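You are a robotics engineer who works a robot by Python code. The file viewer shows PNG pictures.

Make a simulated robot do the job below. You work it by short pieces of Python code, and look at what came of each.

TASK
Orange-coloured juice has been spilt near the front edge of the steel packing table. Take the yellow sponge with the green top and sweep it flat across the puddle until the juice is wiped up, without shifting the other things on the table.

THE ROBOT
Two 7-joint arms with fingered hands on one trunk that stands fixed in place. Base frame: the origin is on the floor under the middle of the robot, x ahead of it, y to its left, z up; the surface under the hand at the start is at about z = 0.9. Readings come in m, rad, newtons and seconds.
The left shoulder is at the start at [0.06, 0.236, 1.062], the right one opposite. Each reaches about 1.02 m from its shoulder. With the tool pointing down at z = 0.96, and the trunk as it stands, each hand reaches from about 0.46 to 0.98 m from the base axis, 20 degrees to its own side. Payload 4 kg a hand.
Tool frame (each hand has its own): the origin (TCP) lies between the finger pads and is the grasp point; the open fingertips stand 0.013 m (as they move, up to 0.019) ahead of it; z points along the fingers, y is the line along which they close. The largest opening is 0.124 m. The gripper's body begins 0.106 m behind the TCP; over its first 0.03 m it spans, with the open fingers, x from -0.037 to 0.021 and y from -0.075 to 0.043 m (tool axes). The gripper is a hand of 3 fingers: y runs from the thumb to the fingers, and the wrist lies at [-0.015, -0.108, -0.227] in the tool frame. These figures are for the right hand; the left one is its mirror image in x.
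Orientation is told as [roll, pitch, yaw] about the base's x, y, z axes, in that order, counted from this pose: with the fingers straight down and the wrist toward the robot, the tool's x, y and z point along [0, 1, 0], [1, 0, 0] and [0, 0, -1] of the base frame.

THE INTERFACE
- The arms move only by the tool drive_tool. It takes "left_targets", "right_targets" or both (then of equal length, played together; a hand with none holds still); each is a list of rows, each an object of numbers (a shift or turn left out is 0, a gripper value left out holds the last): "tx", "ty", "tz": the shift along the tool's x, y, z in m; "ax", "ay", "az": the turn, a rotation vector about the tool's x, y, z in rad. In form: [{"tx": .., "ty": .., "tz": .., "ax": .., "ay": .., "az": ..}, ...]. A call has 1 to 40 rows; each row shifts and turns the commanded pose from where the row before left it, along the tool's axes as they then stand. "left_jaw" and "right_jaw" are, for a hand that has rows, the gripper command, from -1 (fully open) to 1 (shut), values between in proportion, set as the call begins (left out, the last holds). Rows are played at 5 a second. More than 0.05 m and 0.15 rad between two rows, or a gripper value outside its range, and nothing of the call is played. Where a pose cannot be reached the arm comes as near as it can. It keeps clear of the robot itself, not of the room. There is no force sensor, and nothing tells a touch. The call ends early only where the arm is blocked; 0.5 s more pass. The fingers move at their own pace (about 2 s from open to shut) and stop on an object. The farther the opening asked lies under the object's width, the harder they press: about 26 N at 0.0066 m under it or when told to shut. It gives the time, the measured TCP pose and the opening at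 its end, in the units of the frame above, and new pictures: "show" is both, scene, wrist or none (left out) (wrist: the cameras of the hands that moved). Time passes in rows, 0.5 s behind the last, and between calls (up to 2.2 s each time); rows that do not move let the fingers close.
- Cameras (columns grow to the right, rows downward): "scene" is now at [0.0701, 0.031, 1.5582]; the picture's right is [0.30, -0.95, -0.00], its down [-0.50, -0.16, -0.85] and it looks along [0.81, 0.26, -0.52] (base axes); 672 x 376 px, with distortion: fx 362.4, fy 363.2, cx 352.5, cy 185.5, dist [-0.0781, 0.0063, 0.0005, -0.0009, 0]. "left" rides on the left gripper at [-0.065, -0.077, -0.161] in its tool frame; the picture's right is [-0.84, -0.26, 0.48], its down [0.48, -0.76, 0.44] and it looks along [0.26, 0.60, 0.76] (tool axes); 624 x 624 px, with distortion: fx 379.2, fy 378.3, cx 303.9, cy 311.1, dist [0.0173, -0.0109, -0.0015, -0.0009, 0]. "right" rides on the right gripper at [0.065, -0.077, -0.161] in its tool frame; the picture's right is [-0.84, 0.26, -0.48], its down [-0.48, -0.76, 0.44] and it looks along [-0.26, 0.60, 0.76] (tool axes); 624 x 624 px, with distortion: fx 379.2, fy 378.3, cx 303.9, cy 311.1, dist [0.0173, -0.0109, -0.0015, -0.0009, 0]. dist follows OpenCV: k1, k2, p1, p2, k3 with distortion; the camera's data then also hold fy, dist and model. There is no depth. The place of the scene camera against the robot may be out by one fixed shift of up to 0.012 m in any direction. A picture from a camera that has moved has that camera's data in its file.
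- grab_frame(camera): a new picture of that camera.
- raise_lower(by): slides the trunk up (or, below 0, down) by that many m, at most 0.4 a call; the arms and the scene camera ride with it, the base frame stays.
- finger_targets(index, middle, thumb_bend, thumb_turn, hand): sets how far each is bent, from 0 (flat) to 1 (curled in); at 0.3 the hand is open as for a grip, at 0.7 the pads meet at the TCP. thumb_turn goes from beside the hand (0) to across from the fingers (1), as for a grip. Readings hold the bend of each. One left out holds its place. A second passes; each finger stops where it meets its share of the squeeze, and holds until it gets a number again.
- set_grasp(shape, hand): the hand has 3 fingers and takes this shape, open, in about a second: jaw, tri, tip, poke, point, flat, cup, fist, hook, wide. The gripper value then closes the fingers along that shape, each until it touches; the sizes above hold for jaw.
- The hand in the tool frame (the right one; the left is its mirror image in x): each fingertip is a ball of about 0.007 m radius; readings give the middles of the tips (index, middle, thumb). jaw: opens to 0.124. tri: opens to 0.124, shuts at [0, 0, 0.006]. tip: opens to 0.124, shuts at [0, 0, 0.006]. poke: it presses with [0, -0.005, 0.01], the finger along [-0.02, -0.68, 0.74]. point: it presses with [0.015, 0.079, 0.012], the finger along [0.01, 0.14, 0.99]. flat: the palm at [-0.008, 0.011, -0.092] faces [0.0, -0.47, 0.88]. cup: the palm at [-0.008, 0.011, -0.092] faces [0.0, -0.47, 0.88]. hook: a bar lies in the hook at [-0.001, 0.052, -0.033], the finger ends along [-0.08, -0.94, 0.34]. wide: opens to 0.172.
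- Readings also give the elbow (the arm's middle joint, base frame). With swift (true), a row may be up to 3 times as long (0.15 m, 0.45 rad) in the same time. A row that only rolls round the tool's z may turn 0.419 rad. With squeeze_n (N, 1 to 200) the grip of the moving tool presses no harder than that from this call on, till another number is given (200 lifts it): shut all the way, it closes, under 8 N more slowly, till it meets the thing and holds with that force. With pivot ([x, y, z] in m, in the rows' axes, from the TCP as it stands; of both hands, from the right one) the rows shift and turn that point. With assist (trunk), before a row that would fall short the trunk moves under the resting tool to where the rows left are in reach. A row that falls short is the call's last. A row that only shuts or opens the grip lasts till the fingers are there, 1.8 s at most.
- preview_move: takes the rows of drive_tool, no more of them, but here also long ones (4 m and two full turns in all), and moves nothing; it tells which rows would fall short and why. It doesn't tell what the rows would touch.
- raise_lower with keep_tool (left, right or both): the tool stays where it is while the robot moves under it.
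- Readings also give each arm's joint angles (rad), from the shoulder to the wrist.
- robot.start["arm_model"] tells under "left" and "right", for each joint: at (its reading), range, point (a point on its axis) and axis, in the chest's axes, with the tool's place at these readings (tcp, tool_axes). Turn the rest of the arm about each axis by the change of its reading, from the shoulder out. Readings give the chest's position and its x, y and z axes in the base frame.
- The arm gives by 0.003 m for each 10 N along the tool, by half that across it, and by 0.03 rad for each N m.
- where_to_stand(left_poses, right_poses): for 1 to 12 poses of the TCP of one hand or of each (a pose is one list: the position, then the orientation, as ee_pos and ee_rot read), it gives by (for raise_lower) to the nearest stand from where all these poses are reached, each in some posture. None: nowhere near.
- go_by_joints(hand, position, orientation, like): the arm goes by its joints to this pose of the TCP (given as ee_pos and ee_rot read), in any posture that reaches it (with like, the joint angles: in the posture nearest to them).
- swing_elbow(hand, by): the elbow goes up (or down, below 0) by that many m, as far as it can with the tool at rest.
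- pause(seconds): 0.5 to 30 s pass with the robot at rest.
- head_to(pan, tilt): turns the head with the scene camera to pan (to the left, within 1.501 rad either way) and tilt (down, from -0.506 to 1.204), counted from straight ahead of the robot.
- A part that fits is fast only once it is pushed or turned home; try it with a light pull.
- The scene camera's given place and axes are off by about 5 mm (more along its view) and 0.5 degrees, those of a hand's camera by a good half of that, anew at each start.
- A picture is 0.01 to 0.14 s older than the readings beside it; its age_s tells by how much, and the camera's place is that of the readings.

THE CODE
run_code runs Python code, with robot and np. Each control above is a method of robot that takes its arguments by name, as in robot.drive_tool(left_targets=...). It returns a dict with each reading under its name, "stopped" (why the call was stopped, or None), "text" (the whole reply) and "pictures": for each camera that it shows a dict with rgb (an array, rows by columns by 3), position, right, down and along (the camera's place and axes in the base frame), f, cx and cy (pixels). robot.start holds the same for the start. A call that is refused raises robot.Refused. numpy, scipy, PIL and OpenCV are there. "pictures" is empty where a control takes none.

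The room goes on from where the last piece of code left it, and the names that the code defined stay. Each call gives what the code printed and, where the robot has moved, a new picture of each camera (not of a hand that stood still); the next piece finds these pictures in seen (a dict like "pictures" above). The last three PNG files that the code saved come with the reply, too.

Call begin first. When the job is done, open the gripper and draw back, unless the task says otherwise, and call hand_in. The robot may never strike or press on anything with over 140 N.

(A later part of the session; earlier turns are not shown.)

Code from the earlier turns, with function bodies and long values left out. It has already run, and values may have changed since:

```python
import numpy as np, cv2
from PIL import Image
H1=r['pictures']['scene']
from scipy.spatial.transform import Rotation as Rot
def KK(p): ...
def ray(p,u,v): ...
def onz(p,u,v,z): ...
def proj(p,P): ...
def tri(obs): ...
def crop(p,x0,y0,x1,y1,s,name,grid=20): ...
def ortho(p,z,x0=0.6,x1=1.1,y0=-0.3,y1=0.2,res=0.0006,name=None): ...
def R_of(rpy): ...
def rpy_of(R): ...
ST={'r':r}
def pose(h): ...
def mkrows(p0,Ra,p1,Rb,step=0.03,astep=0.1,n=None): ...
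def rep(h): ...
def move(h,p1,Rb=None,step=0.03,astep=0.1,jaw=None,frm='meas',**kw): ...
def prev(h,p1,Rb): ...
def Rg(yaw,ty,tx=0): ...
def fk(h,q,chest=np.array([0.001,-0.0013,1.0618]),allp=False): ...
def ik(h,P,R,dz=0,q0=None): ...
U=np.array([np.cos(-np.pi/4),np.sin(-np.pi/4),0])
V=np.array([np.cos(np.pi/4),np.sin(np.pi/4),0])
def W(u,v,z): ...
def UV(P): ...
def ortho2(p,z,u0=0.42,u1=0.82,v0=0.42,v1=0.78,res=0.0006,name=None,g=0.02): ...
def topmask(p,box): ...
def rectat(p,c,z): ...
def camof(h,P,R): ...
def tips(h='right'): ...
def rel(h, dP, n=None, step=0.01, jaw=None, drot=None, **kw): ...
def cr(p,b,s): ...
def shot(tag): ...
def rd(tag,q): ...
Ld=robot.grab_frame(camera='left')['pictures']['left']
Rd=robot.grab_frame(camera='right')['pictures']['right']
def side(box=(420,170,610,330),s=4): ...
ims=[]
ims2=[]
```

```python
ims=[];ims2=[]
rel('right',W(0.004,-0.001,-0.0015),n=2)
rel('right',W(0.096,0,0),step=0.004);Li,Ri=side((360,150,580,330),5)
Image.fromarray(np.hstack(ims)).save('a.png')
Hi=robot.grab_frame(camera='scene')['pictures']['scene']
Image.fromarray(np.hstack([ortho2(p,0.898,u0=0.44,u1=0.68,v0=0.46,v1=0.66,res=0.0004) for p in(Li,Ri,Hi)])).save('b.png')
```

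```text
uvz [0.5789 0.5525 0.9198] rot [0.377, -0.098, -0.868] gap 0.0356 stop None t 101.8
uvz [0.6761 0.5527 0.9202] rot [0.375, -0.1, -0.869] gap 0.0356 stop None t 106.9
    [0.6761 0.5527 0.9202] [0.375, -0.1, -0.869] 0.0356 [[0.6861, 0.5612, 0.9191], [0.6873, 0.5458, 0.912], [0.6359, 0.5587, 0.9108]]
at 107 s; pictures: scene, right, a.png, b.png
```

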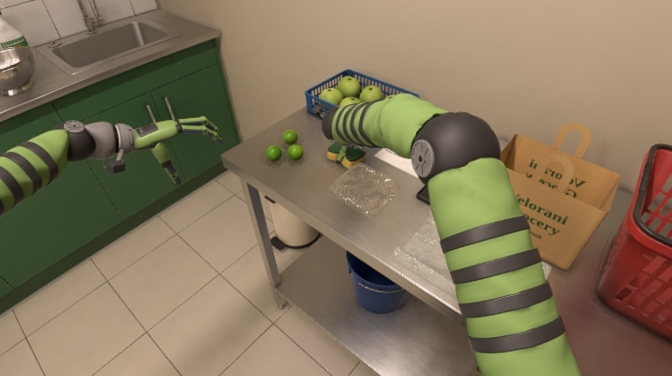

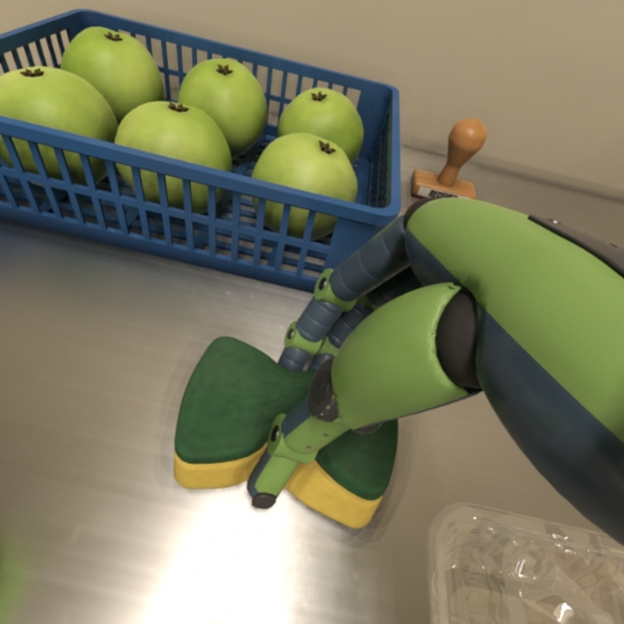

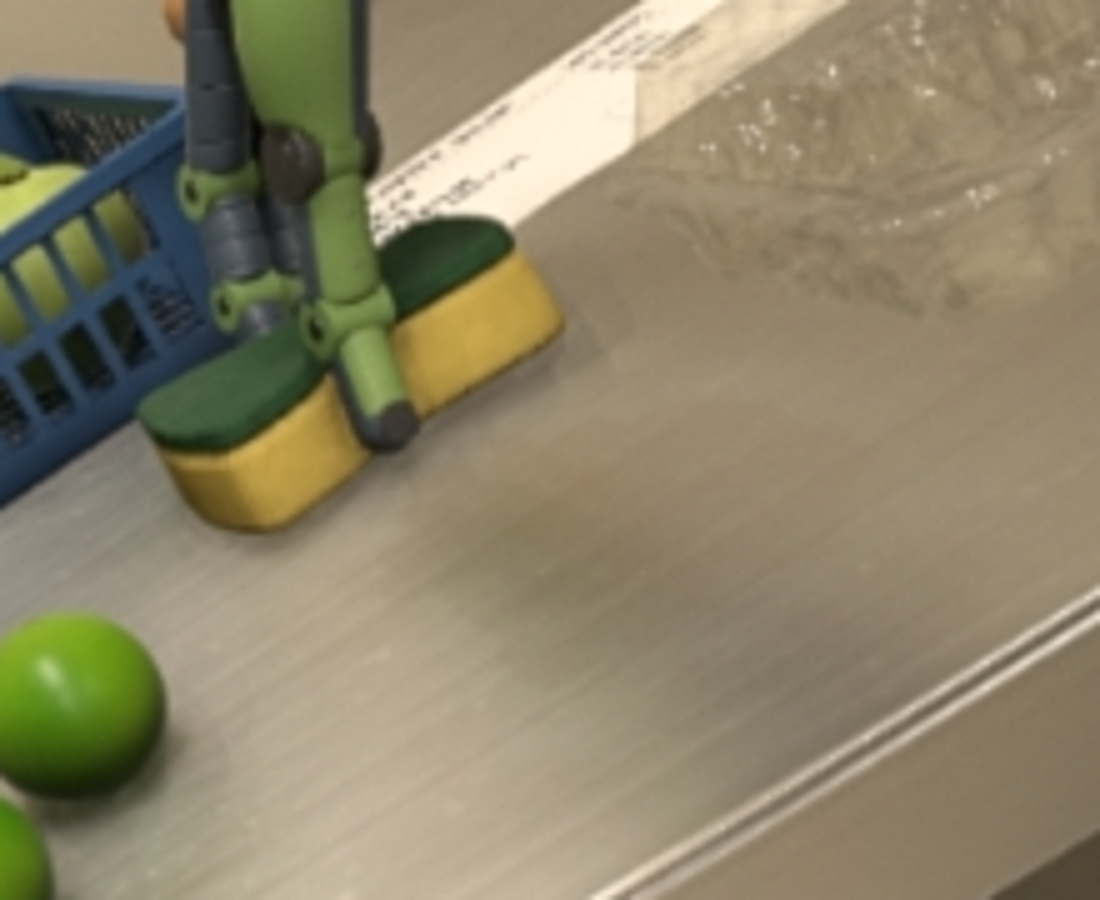

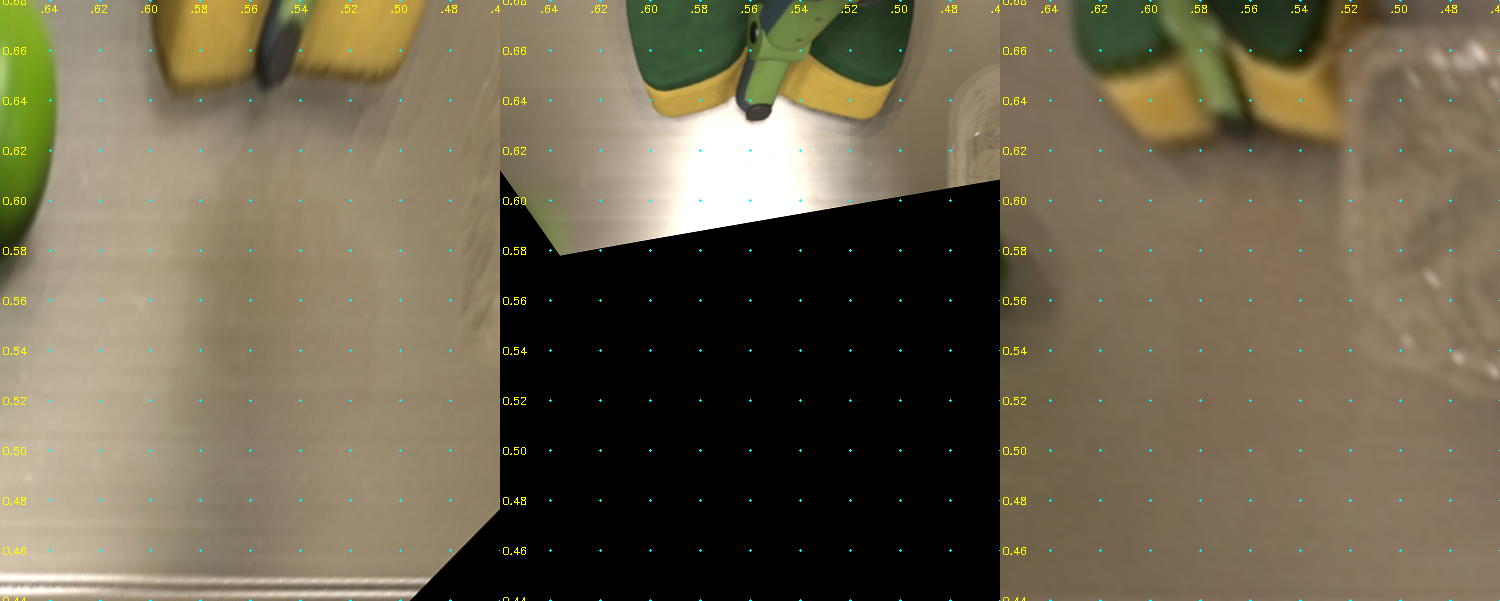

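```python
ims=[];ims2=[]
rel('right',W(-0.004,0,-0.002),n=2)
rel('right',W(-0.09,0,0),step=0.005);side((360,150,600,330),3)
rel('right',W(-0.083,0,0),step=0.005);Lj,Rj=side((360,150,600,330),3)
rel('right',W(0.177,0,0),step=0.005);Lk,Rk=side((360,150,600,330),3)
Image.fromarray(np.hstack(ims)).save('a.png')
Hk=robot.grab_frame(camera='scene')['pictures']['scene']
Image.fromarray(np.hstack([ortho2(p,0.898,u0=0.44,u1=0.72,v0=0.46,v1=0.66,res=0.0004) for p in(Lk,Rj,Hk)])).save('b.png')
```

```text
uvz [0.674  0.5531 0.9188] rot [0.375, -0.101, -0.87] gap 0.0351 stop None t 108.1
uvz [0.5865 0.5513 0.9187] rot [0.374, -0.109, -0.873] gap 0.0346 stop None t 112.3
    [0.5864 0.5512 0.9188] [0.374, -0.109, -0.873] 0.0346 [[0.5974, 0.5597, 0.9173], [0.5986, 0.5435, 0.9113], [0.548, 0.5567, 0.9091]]
uvz [0.5013 0.552  0.9175] rot [0.374, -0.109, -0.873] gap 0.0346 stop None t 116.5
    [0.5007 0.5519 0.9175] [0.374, -0.109, -0.873] 0.0346 [[0.5126, 0.5599, 0.9166], [0.5129, 0.5442, 0.91], [0.4618, 0.5573, 0.9067]]
uvz [0.6775 0.5524 0.9167] rot [0.378, -0.105, -0.869] gap 0.0358 stop None t 124.6
    [0.6776 0.5525 0.9166] [0.378, -0.105, -0.869] 0.0358 [[0.6885, 0.5599, 0.9155], [0.689, 0.5455, 0.9091], [0.6371, 0.5588, 0.9072]]
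at 125 s; pictures: scene, right, b.png
```

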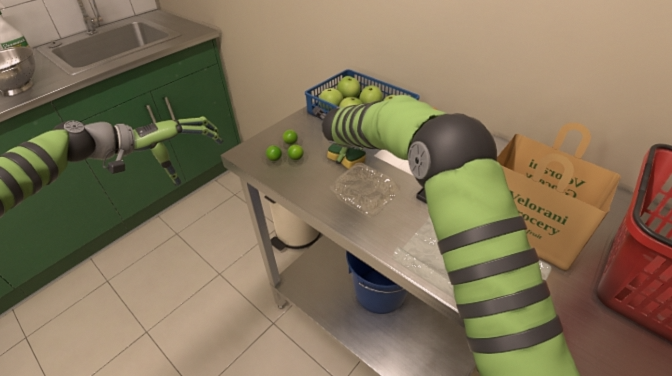

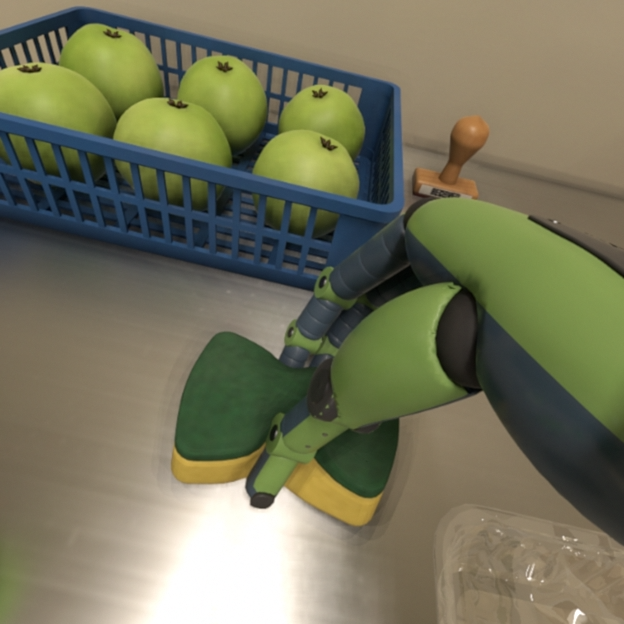

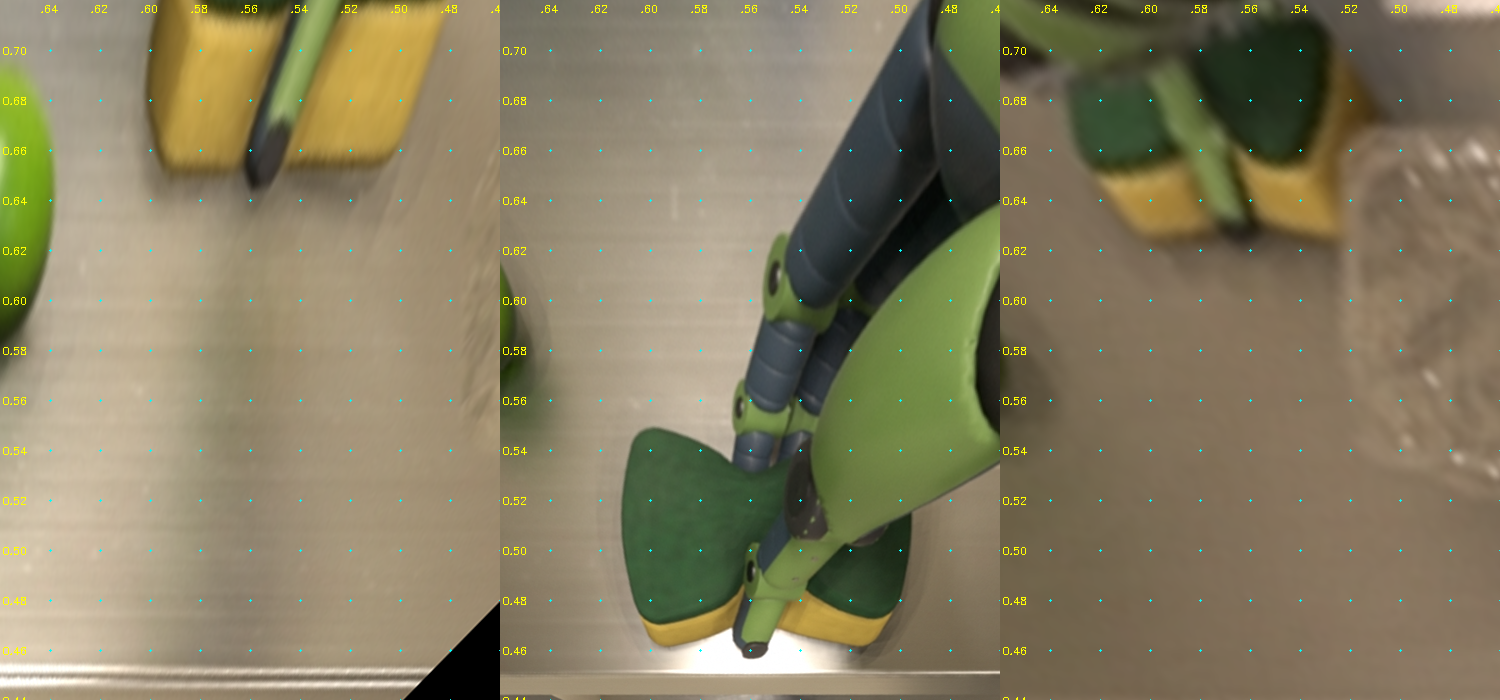

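```python
ims=[];ims2=[]
rel('right',W(-0.004,0.006,0.001),n=3)
rel('right',W(-0.173,0,0),step=0.005)
rel('right',W(0,-0.008,0),n=3)
rel('right',W(0.172,0,0),step=0.005)
rel('right',W(0,0.002,0.035),step=0.007)
P,R=pose('right')
rel('right',W(0.683,0.626,0.965)-P,step=0.01)
q=robot.pause(seconds=1.0);rd('p',q)
Lm=robot.grab_frame(camera='left')['pictures']['left'];Rm=robot.grab_frame(camera='right')['pictures']['right'];Hm=robot.grab_frame(camera='scene')['pictures']['scene']
def boost(a,k=3):
    l=cv2.cvtColor(a,cv2.COLOR_RGB2LAB).astype(float);m=np.median(l[...,1:].reshape(-1,2),0);l[...,1:]=128+(l[...,1:]-m)*k
    return cv2.cvtColor(np.clip(l,0,255).astype(np.uint8),cv2.COLOR_LAB2RGB)
kw=dict(u0=0.44,u1=0.74,v0=0.46,v1=0.66,res=0.0005,g=0)
Image.fromarray(np.vstack([np.hstack([ortho2(p,0.898,**kw) for p in(Li,Lm,Hi,Hm)]),np.hstack([boost(ortho2(p,0.898,**kw),4) for p in(Li,Lm,Hi,Hm)])])).save('b.png')
crop(Lm,300,170,600,340,4,'a.png')
```

```text
uvz [0.6758 0.5576 0.9185] rot [0.373, -0.105, -0.872] gap 0.0357 stop None t 126.1
uvz [0.5036 0.5599 0.917 ] rot [0.377, -0.108, -0.874] gap 0.0346 stop None t 133.6
uvz [0.5016 0.553  0.9161] rot [0.379, -0.108, -0.873] gap 0.0345 stop None t 134.7
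uvz [0.6733 0.5531 0.9176] rot [0.376, -0.104, -0.869] gap 0.0359 stop None t 142.1
uvz [0.6754 0.5518 0.9498] rot [0.374, -0.107, -0.87] gap 0.0367 stop None t 143.7
uvz [0.6846 0.6262 0.9644] rot [0.374, -0.107, -0.87] gap 0.0367 stop None t 145.7
p 146.7 [0.67, 0.66, 0.47, 1.0] [[0.0094, 0.0105, 0.0062], [-0.0089, 0.0118, 0.0063], [0.0001, -0.0432, 0.0063]] 0.0367 None
at 147 s; pictures: scene, right, b.png, a.png
```

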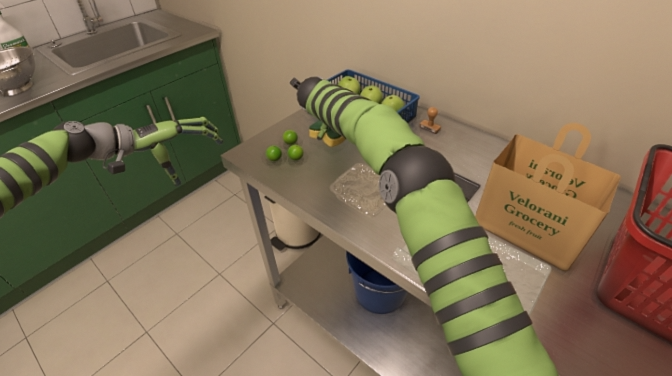

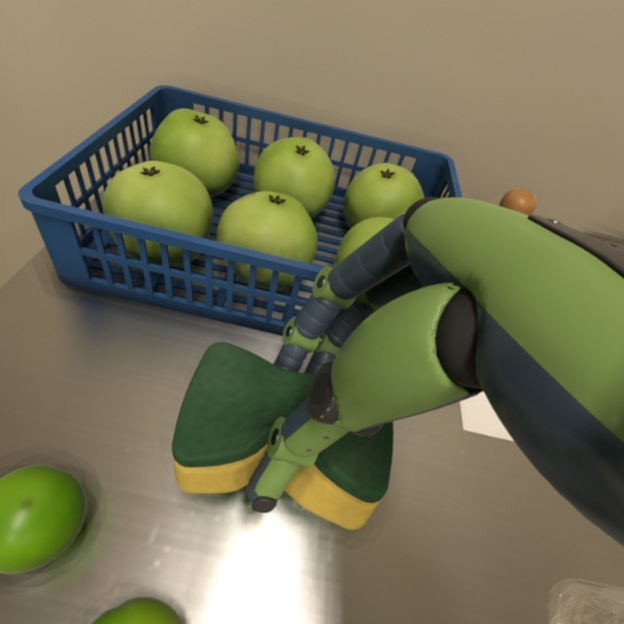

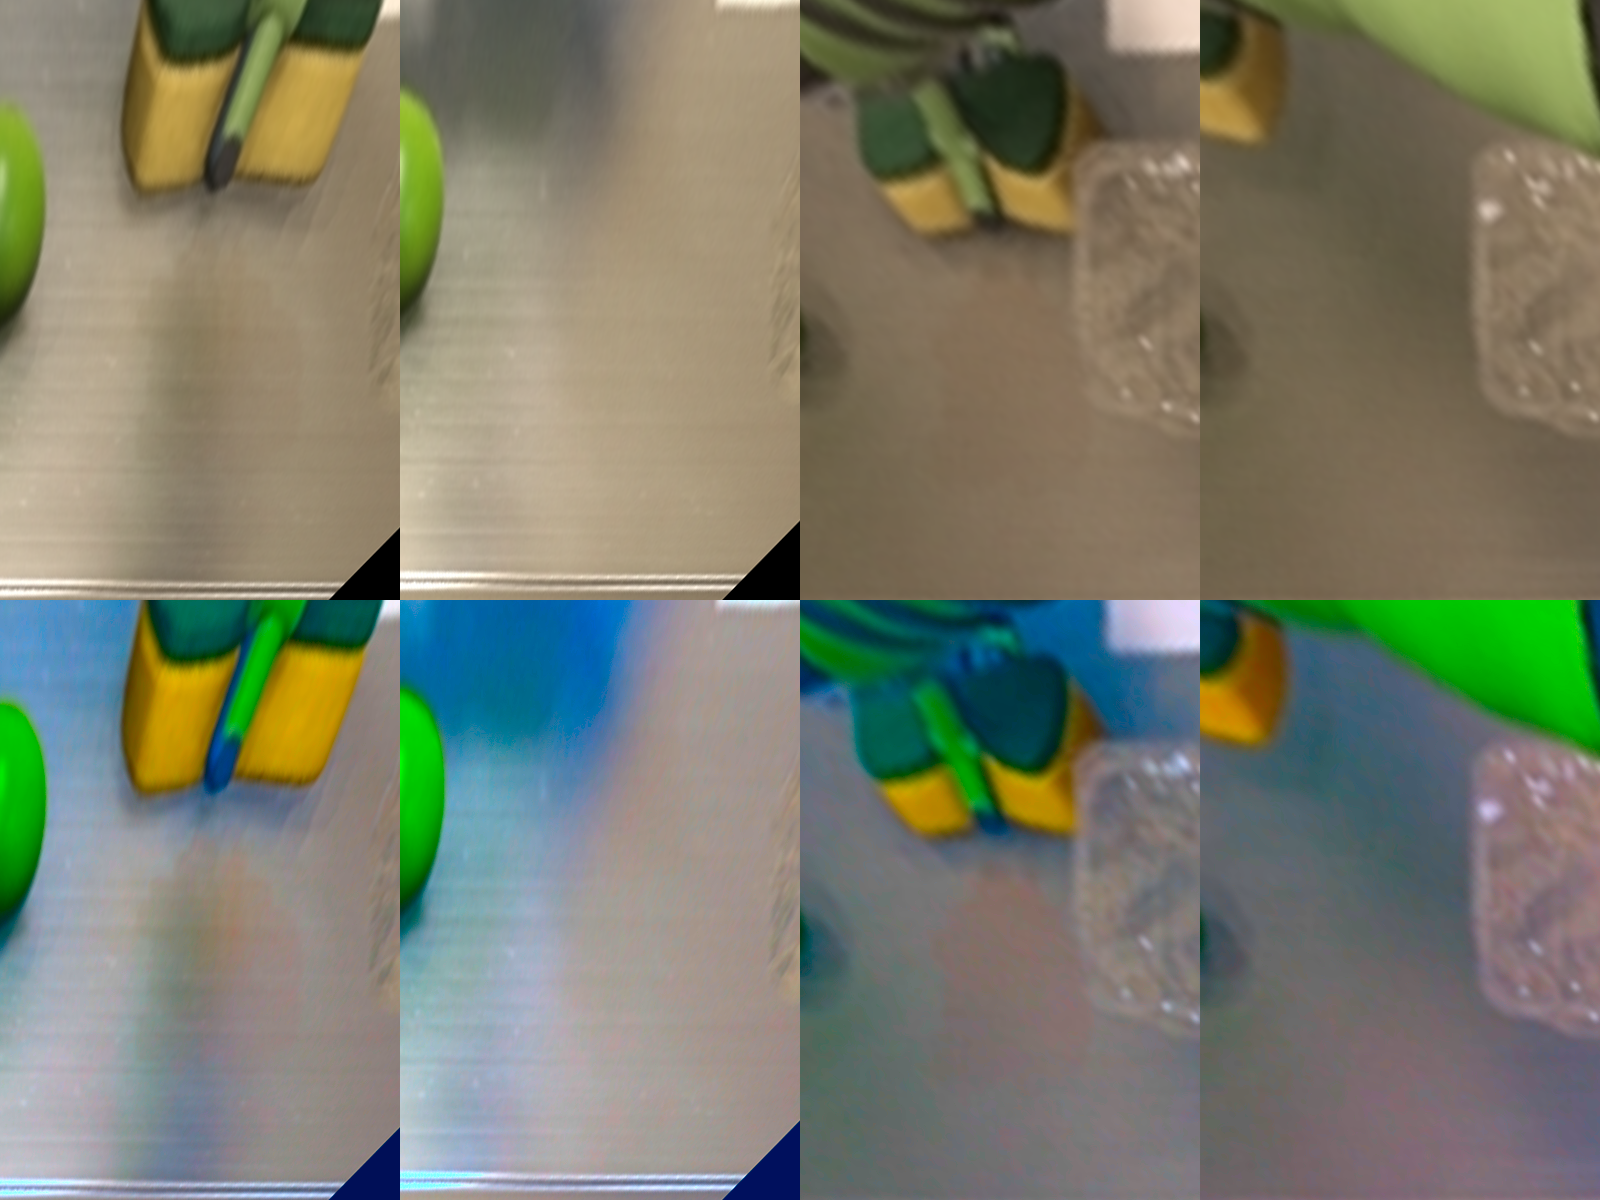

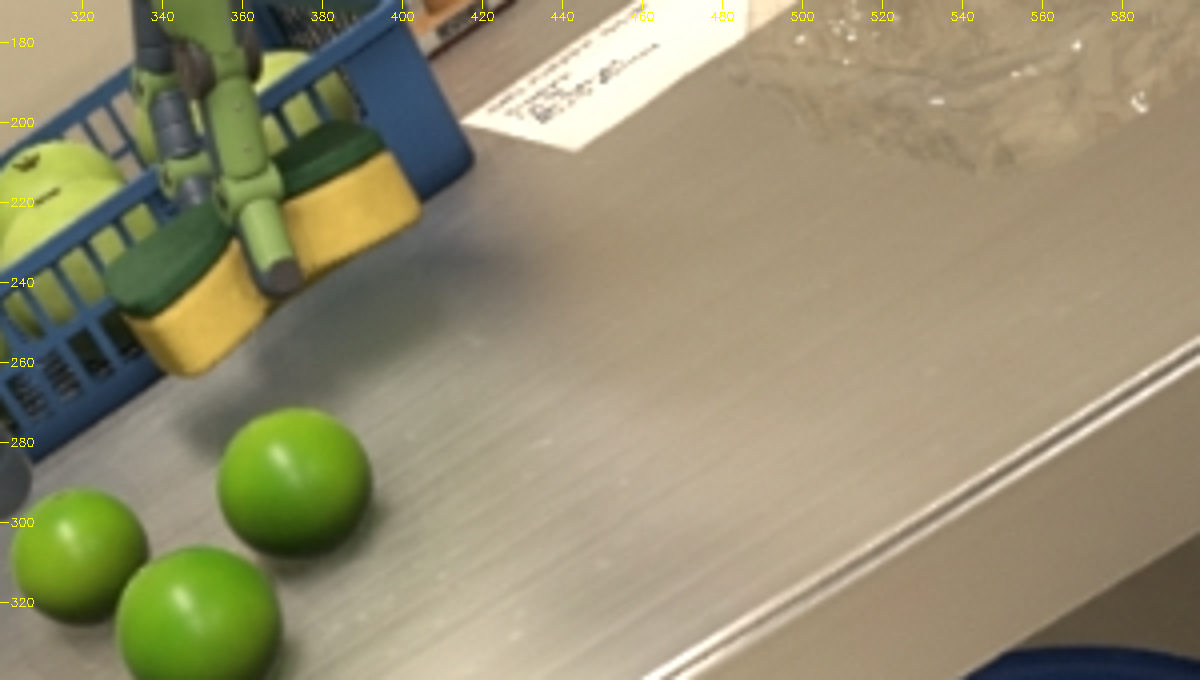

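```python
ims=[];ims2=[]
P,R=pose('right')
rel('right',W(0.682,0.626,0.9215)-P,step=0.006);side((320,190,440,300),5)
rel('right',[0,0,0],n=4,jaw=-0.2)
rel('right',[0,0,0],n=4,jaw=-0.64);side((320,190,440,300),5)
Image.fromarray(np.hstack(ims)).save('a.png')
```

```text
uvz [0.6801 0.6262 0.923 ] rot [0.377, -0.107, -0.872] gap 0.0368 stop None t 148.7
    [0.6786 0.626  0.9237] [0.377, -0.107, -0.872] 0.0368 [[0.6902, 0.6361, 0.9225], [0.6908, 0.619, 0.9159], [0.6366, 0.6321, 0.9133]]
uvz [0.6788 0.626  0.9235] rot [0.377, -0.107, -0.872] gap 0.0702 stop None t 151.0
uvz [0.6786 0.6261 0.9232] rot [0.377, -0.107, -0.872] gap 0.1021 stop None t 152.8
    [0.6786 0.6261 0.9232] [0.375, -0.106, -0.871] 0.1021 [[0.7366, 0.6306, 0.9273], [0.7354, 0.6146, 0.9215], [0.6215, 0.6323, 0.9135]]
at 153 s; pictures: scene, right, a.png
```

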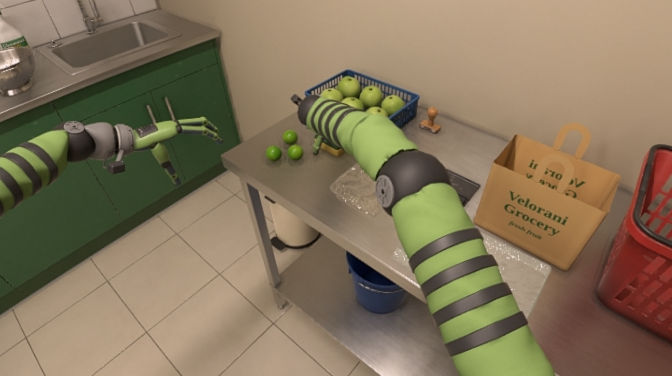

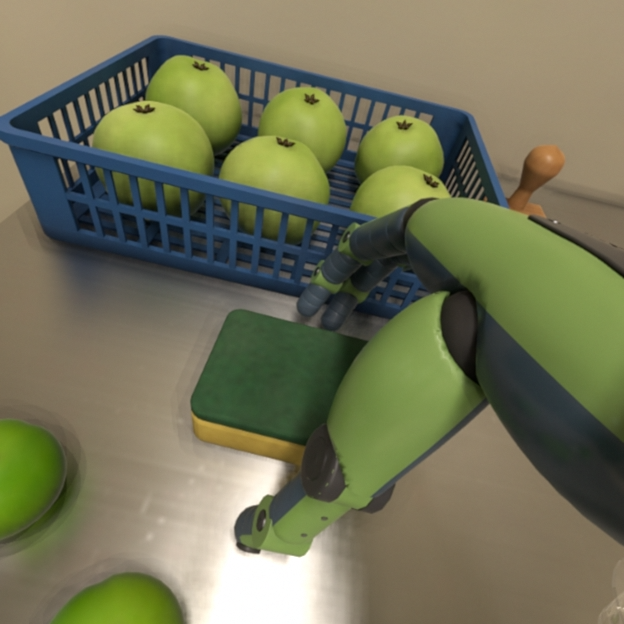

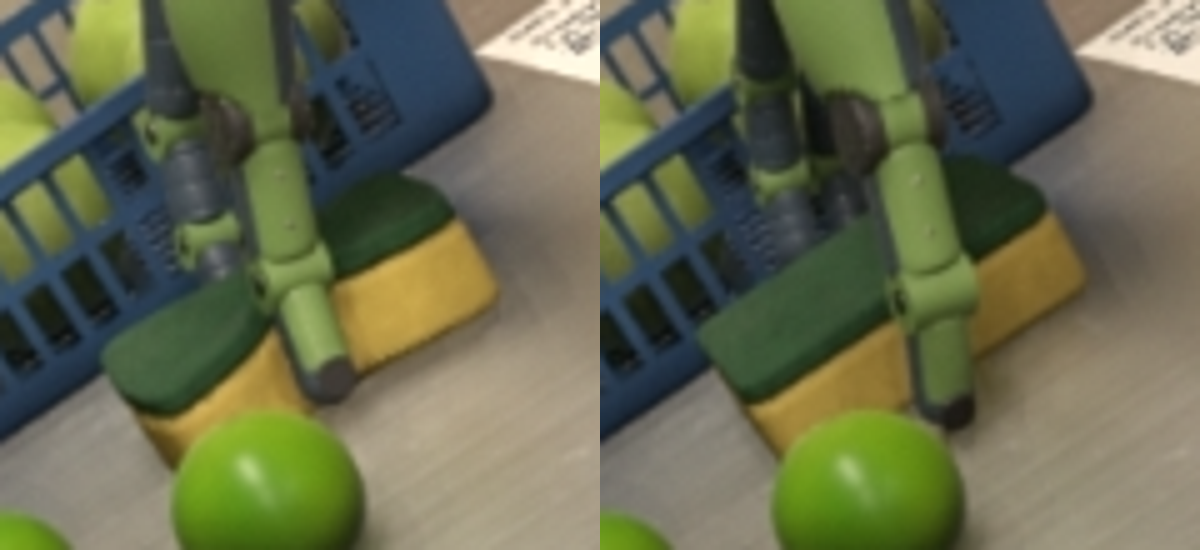

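```python
rel('right',W(-0.002,0,0.05),step=0.008)
rel('right',W(-0.03,0,0.07),step=0.015)
move('right',W(0.50,0.50,1.08),Rg(-49,22),jaw=-1,step=0.02)
q=robot.pause(seconds=0.5);ST['r']=q
Rn=robot.grab_frame(camera='right')['pictures']['right']
Image.fromarray(np.hstack([Rn['rgb'],boost(Rn['rgb'],2.5)])).save('a.png')
prev('right',[0.52,-0.24,1.14],R_of([0,0,0]))
move('right',[0.52,-0.22,1.15],R_of([0,0,0]),step=0.025)
move('left',[0.62,0.29,1.15],R_of([0,0,0]),step=0.025)
q=robot.pause(seconds=1.0);ST['r']=q
Hn=robot.grab_frame(camera='scene')['pictures']['scene']
b=(215,55,515,255)
Image.fromarray(np.hstack([cr(H1,b,3),cr(Hn,b,3)])).save('b.png')
d=np.abs(H1['rgb'].astype(int)-Hn['rgb'].astype(int)).max(2);Image.fromarray(np.clip(d*4,0,255).astype(np.uint8)).resize((1344,752)).save('c.png')
```

```text
uvz [0.6797 0.6277 0.9721] rot [0.375, -0.106, -0.871] gap 0.1021 stop None t 155.2
uvz [0.6471 0.6272 1.0406] rot [0.374, -0.107, -0.869] gap 0.1021 stop None t 156.9
right t 159.5 pos [0.7058, -0.0034, 1.0784] rot [0.383, -0.001, -0.854] gap 0.1239 stopped None
every row is in reach
right fingertips at the last pose, as now bent (base frame): [[0.589, -0.229, 1.137], [0.59, -0.246, 1.137], [0.452, -0.237, 1.139]]
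right t 162.9 pos [0.5213, -0.2176, 1.152] rot [-0.001, -0.003, 0.002] gap 0.1239 stopped None
left t 166.3 pos [0.6174, 0.2891, 1.1488] rot [-0.004, 0.005, 0.002] gap 0.1237 stopped None
at 167 s; pictures: scene, right, left, a.png, b.png, c.png
```

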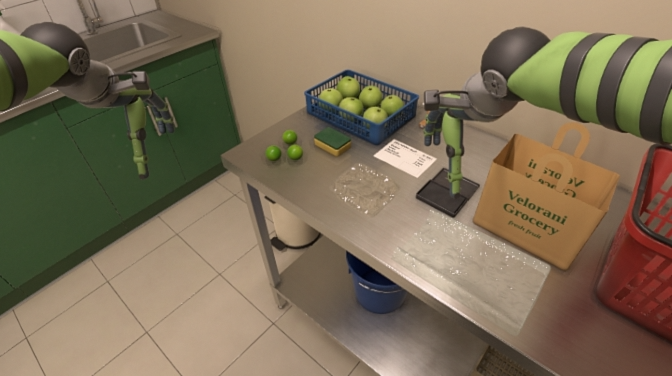

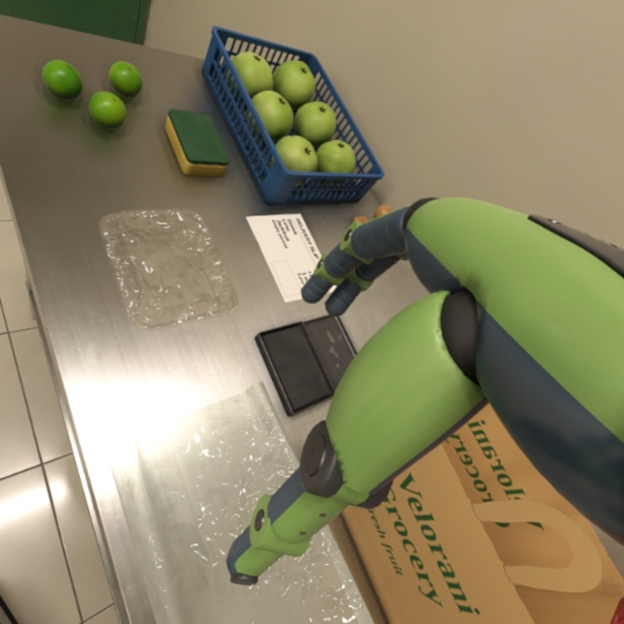

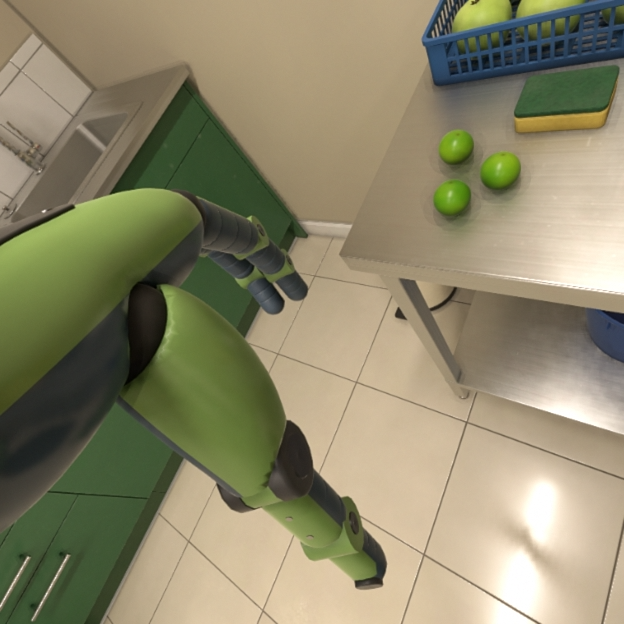

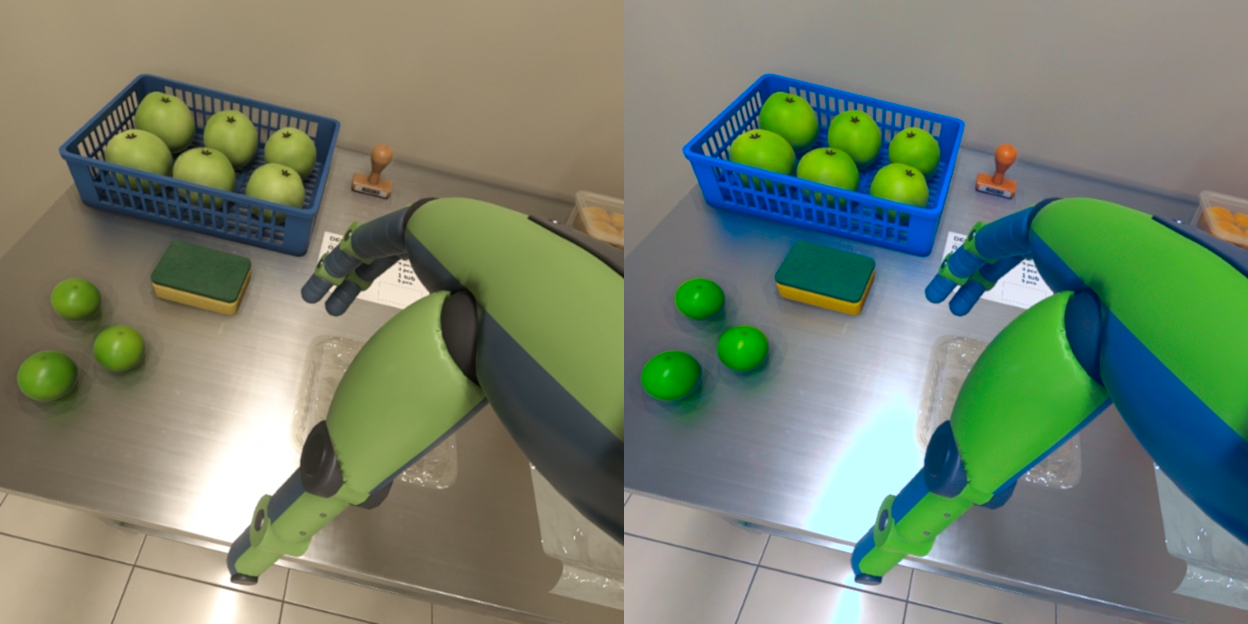

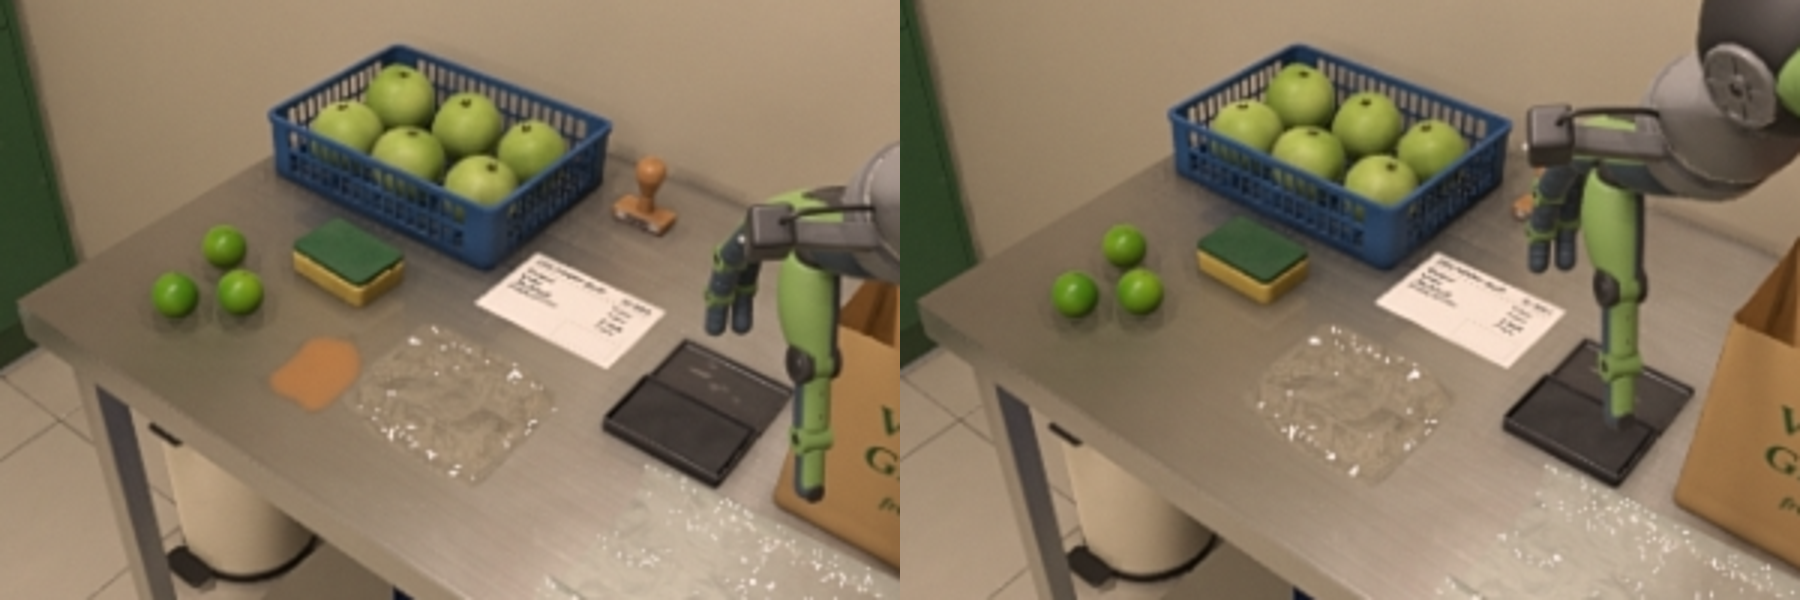

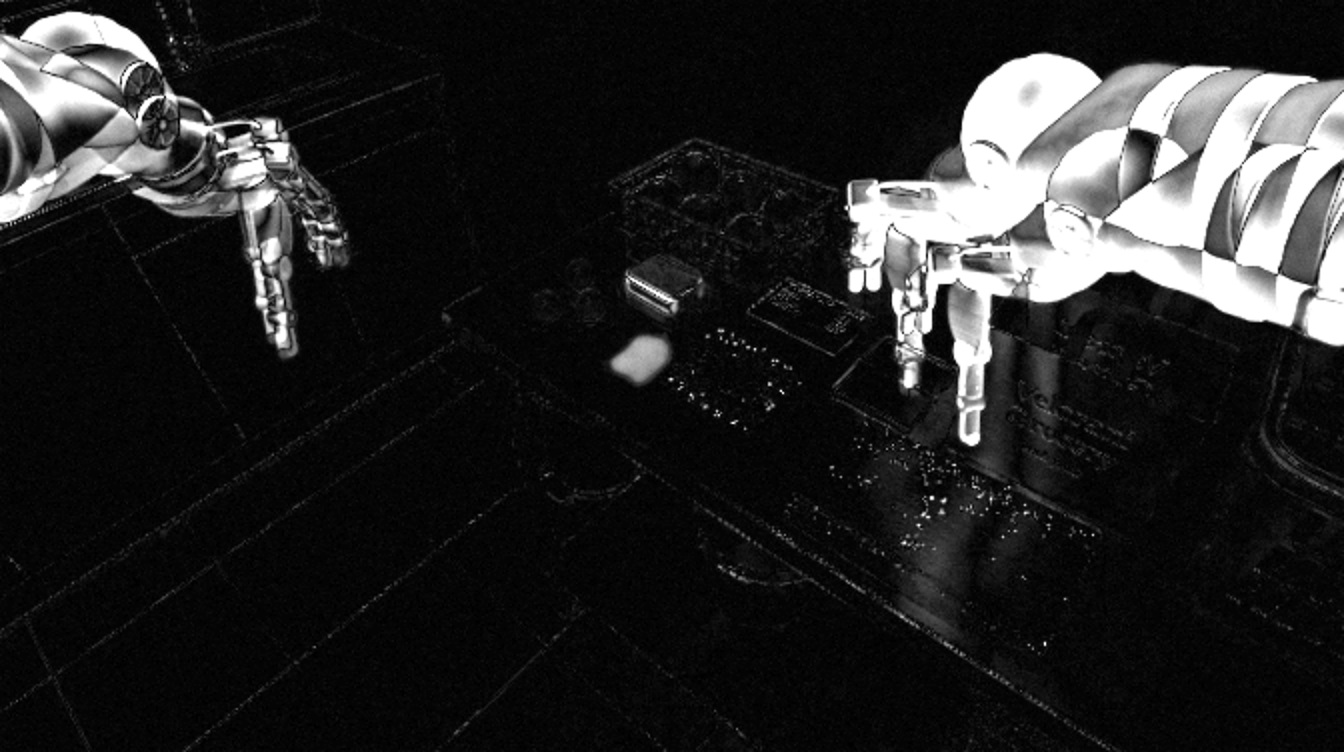

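Request:
hand_in()

```text
Handed in.
```

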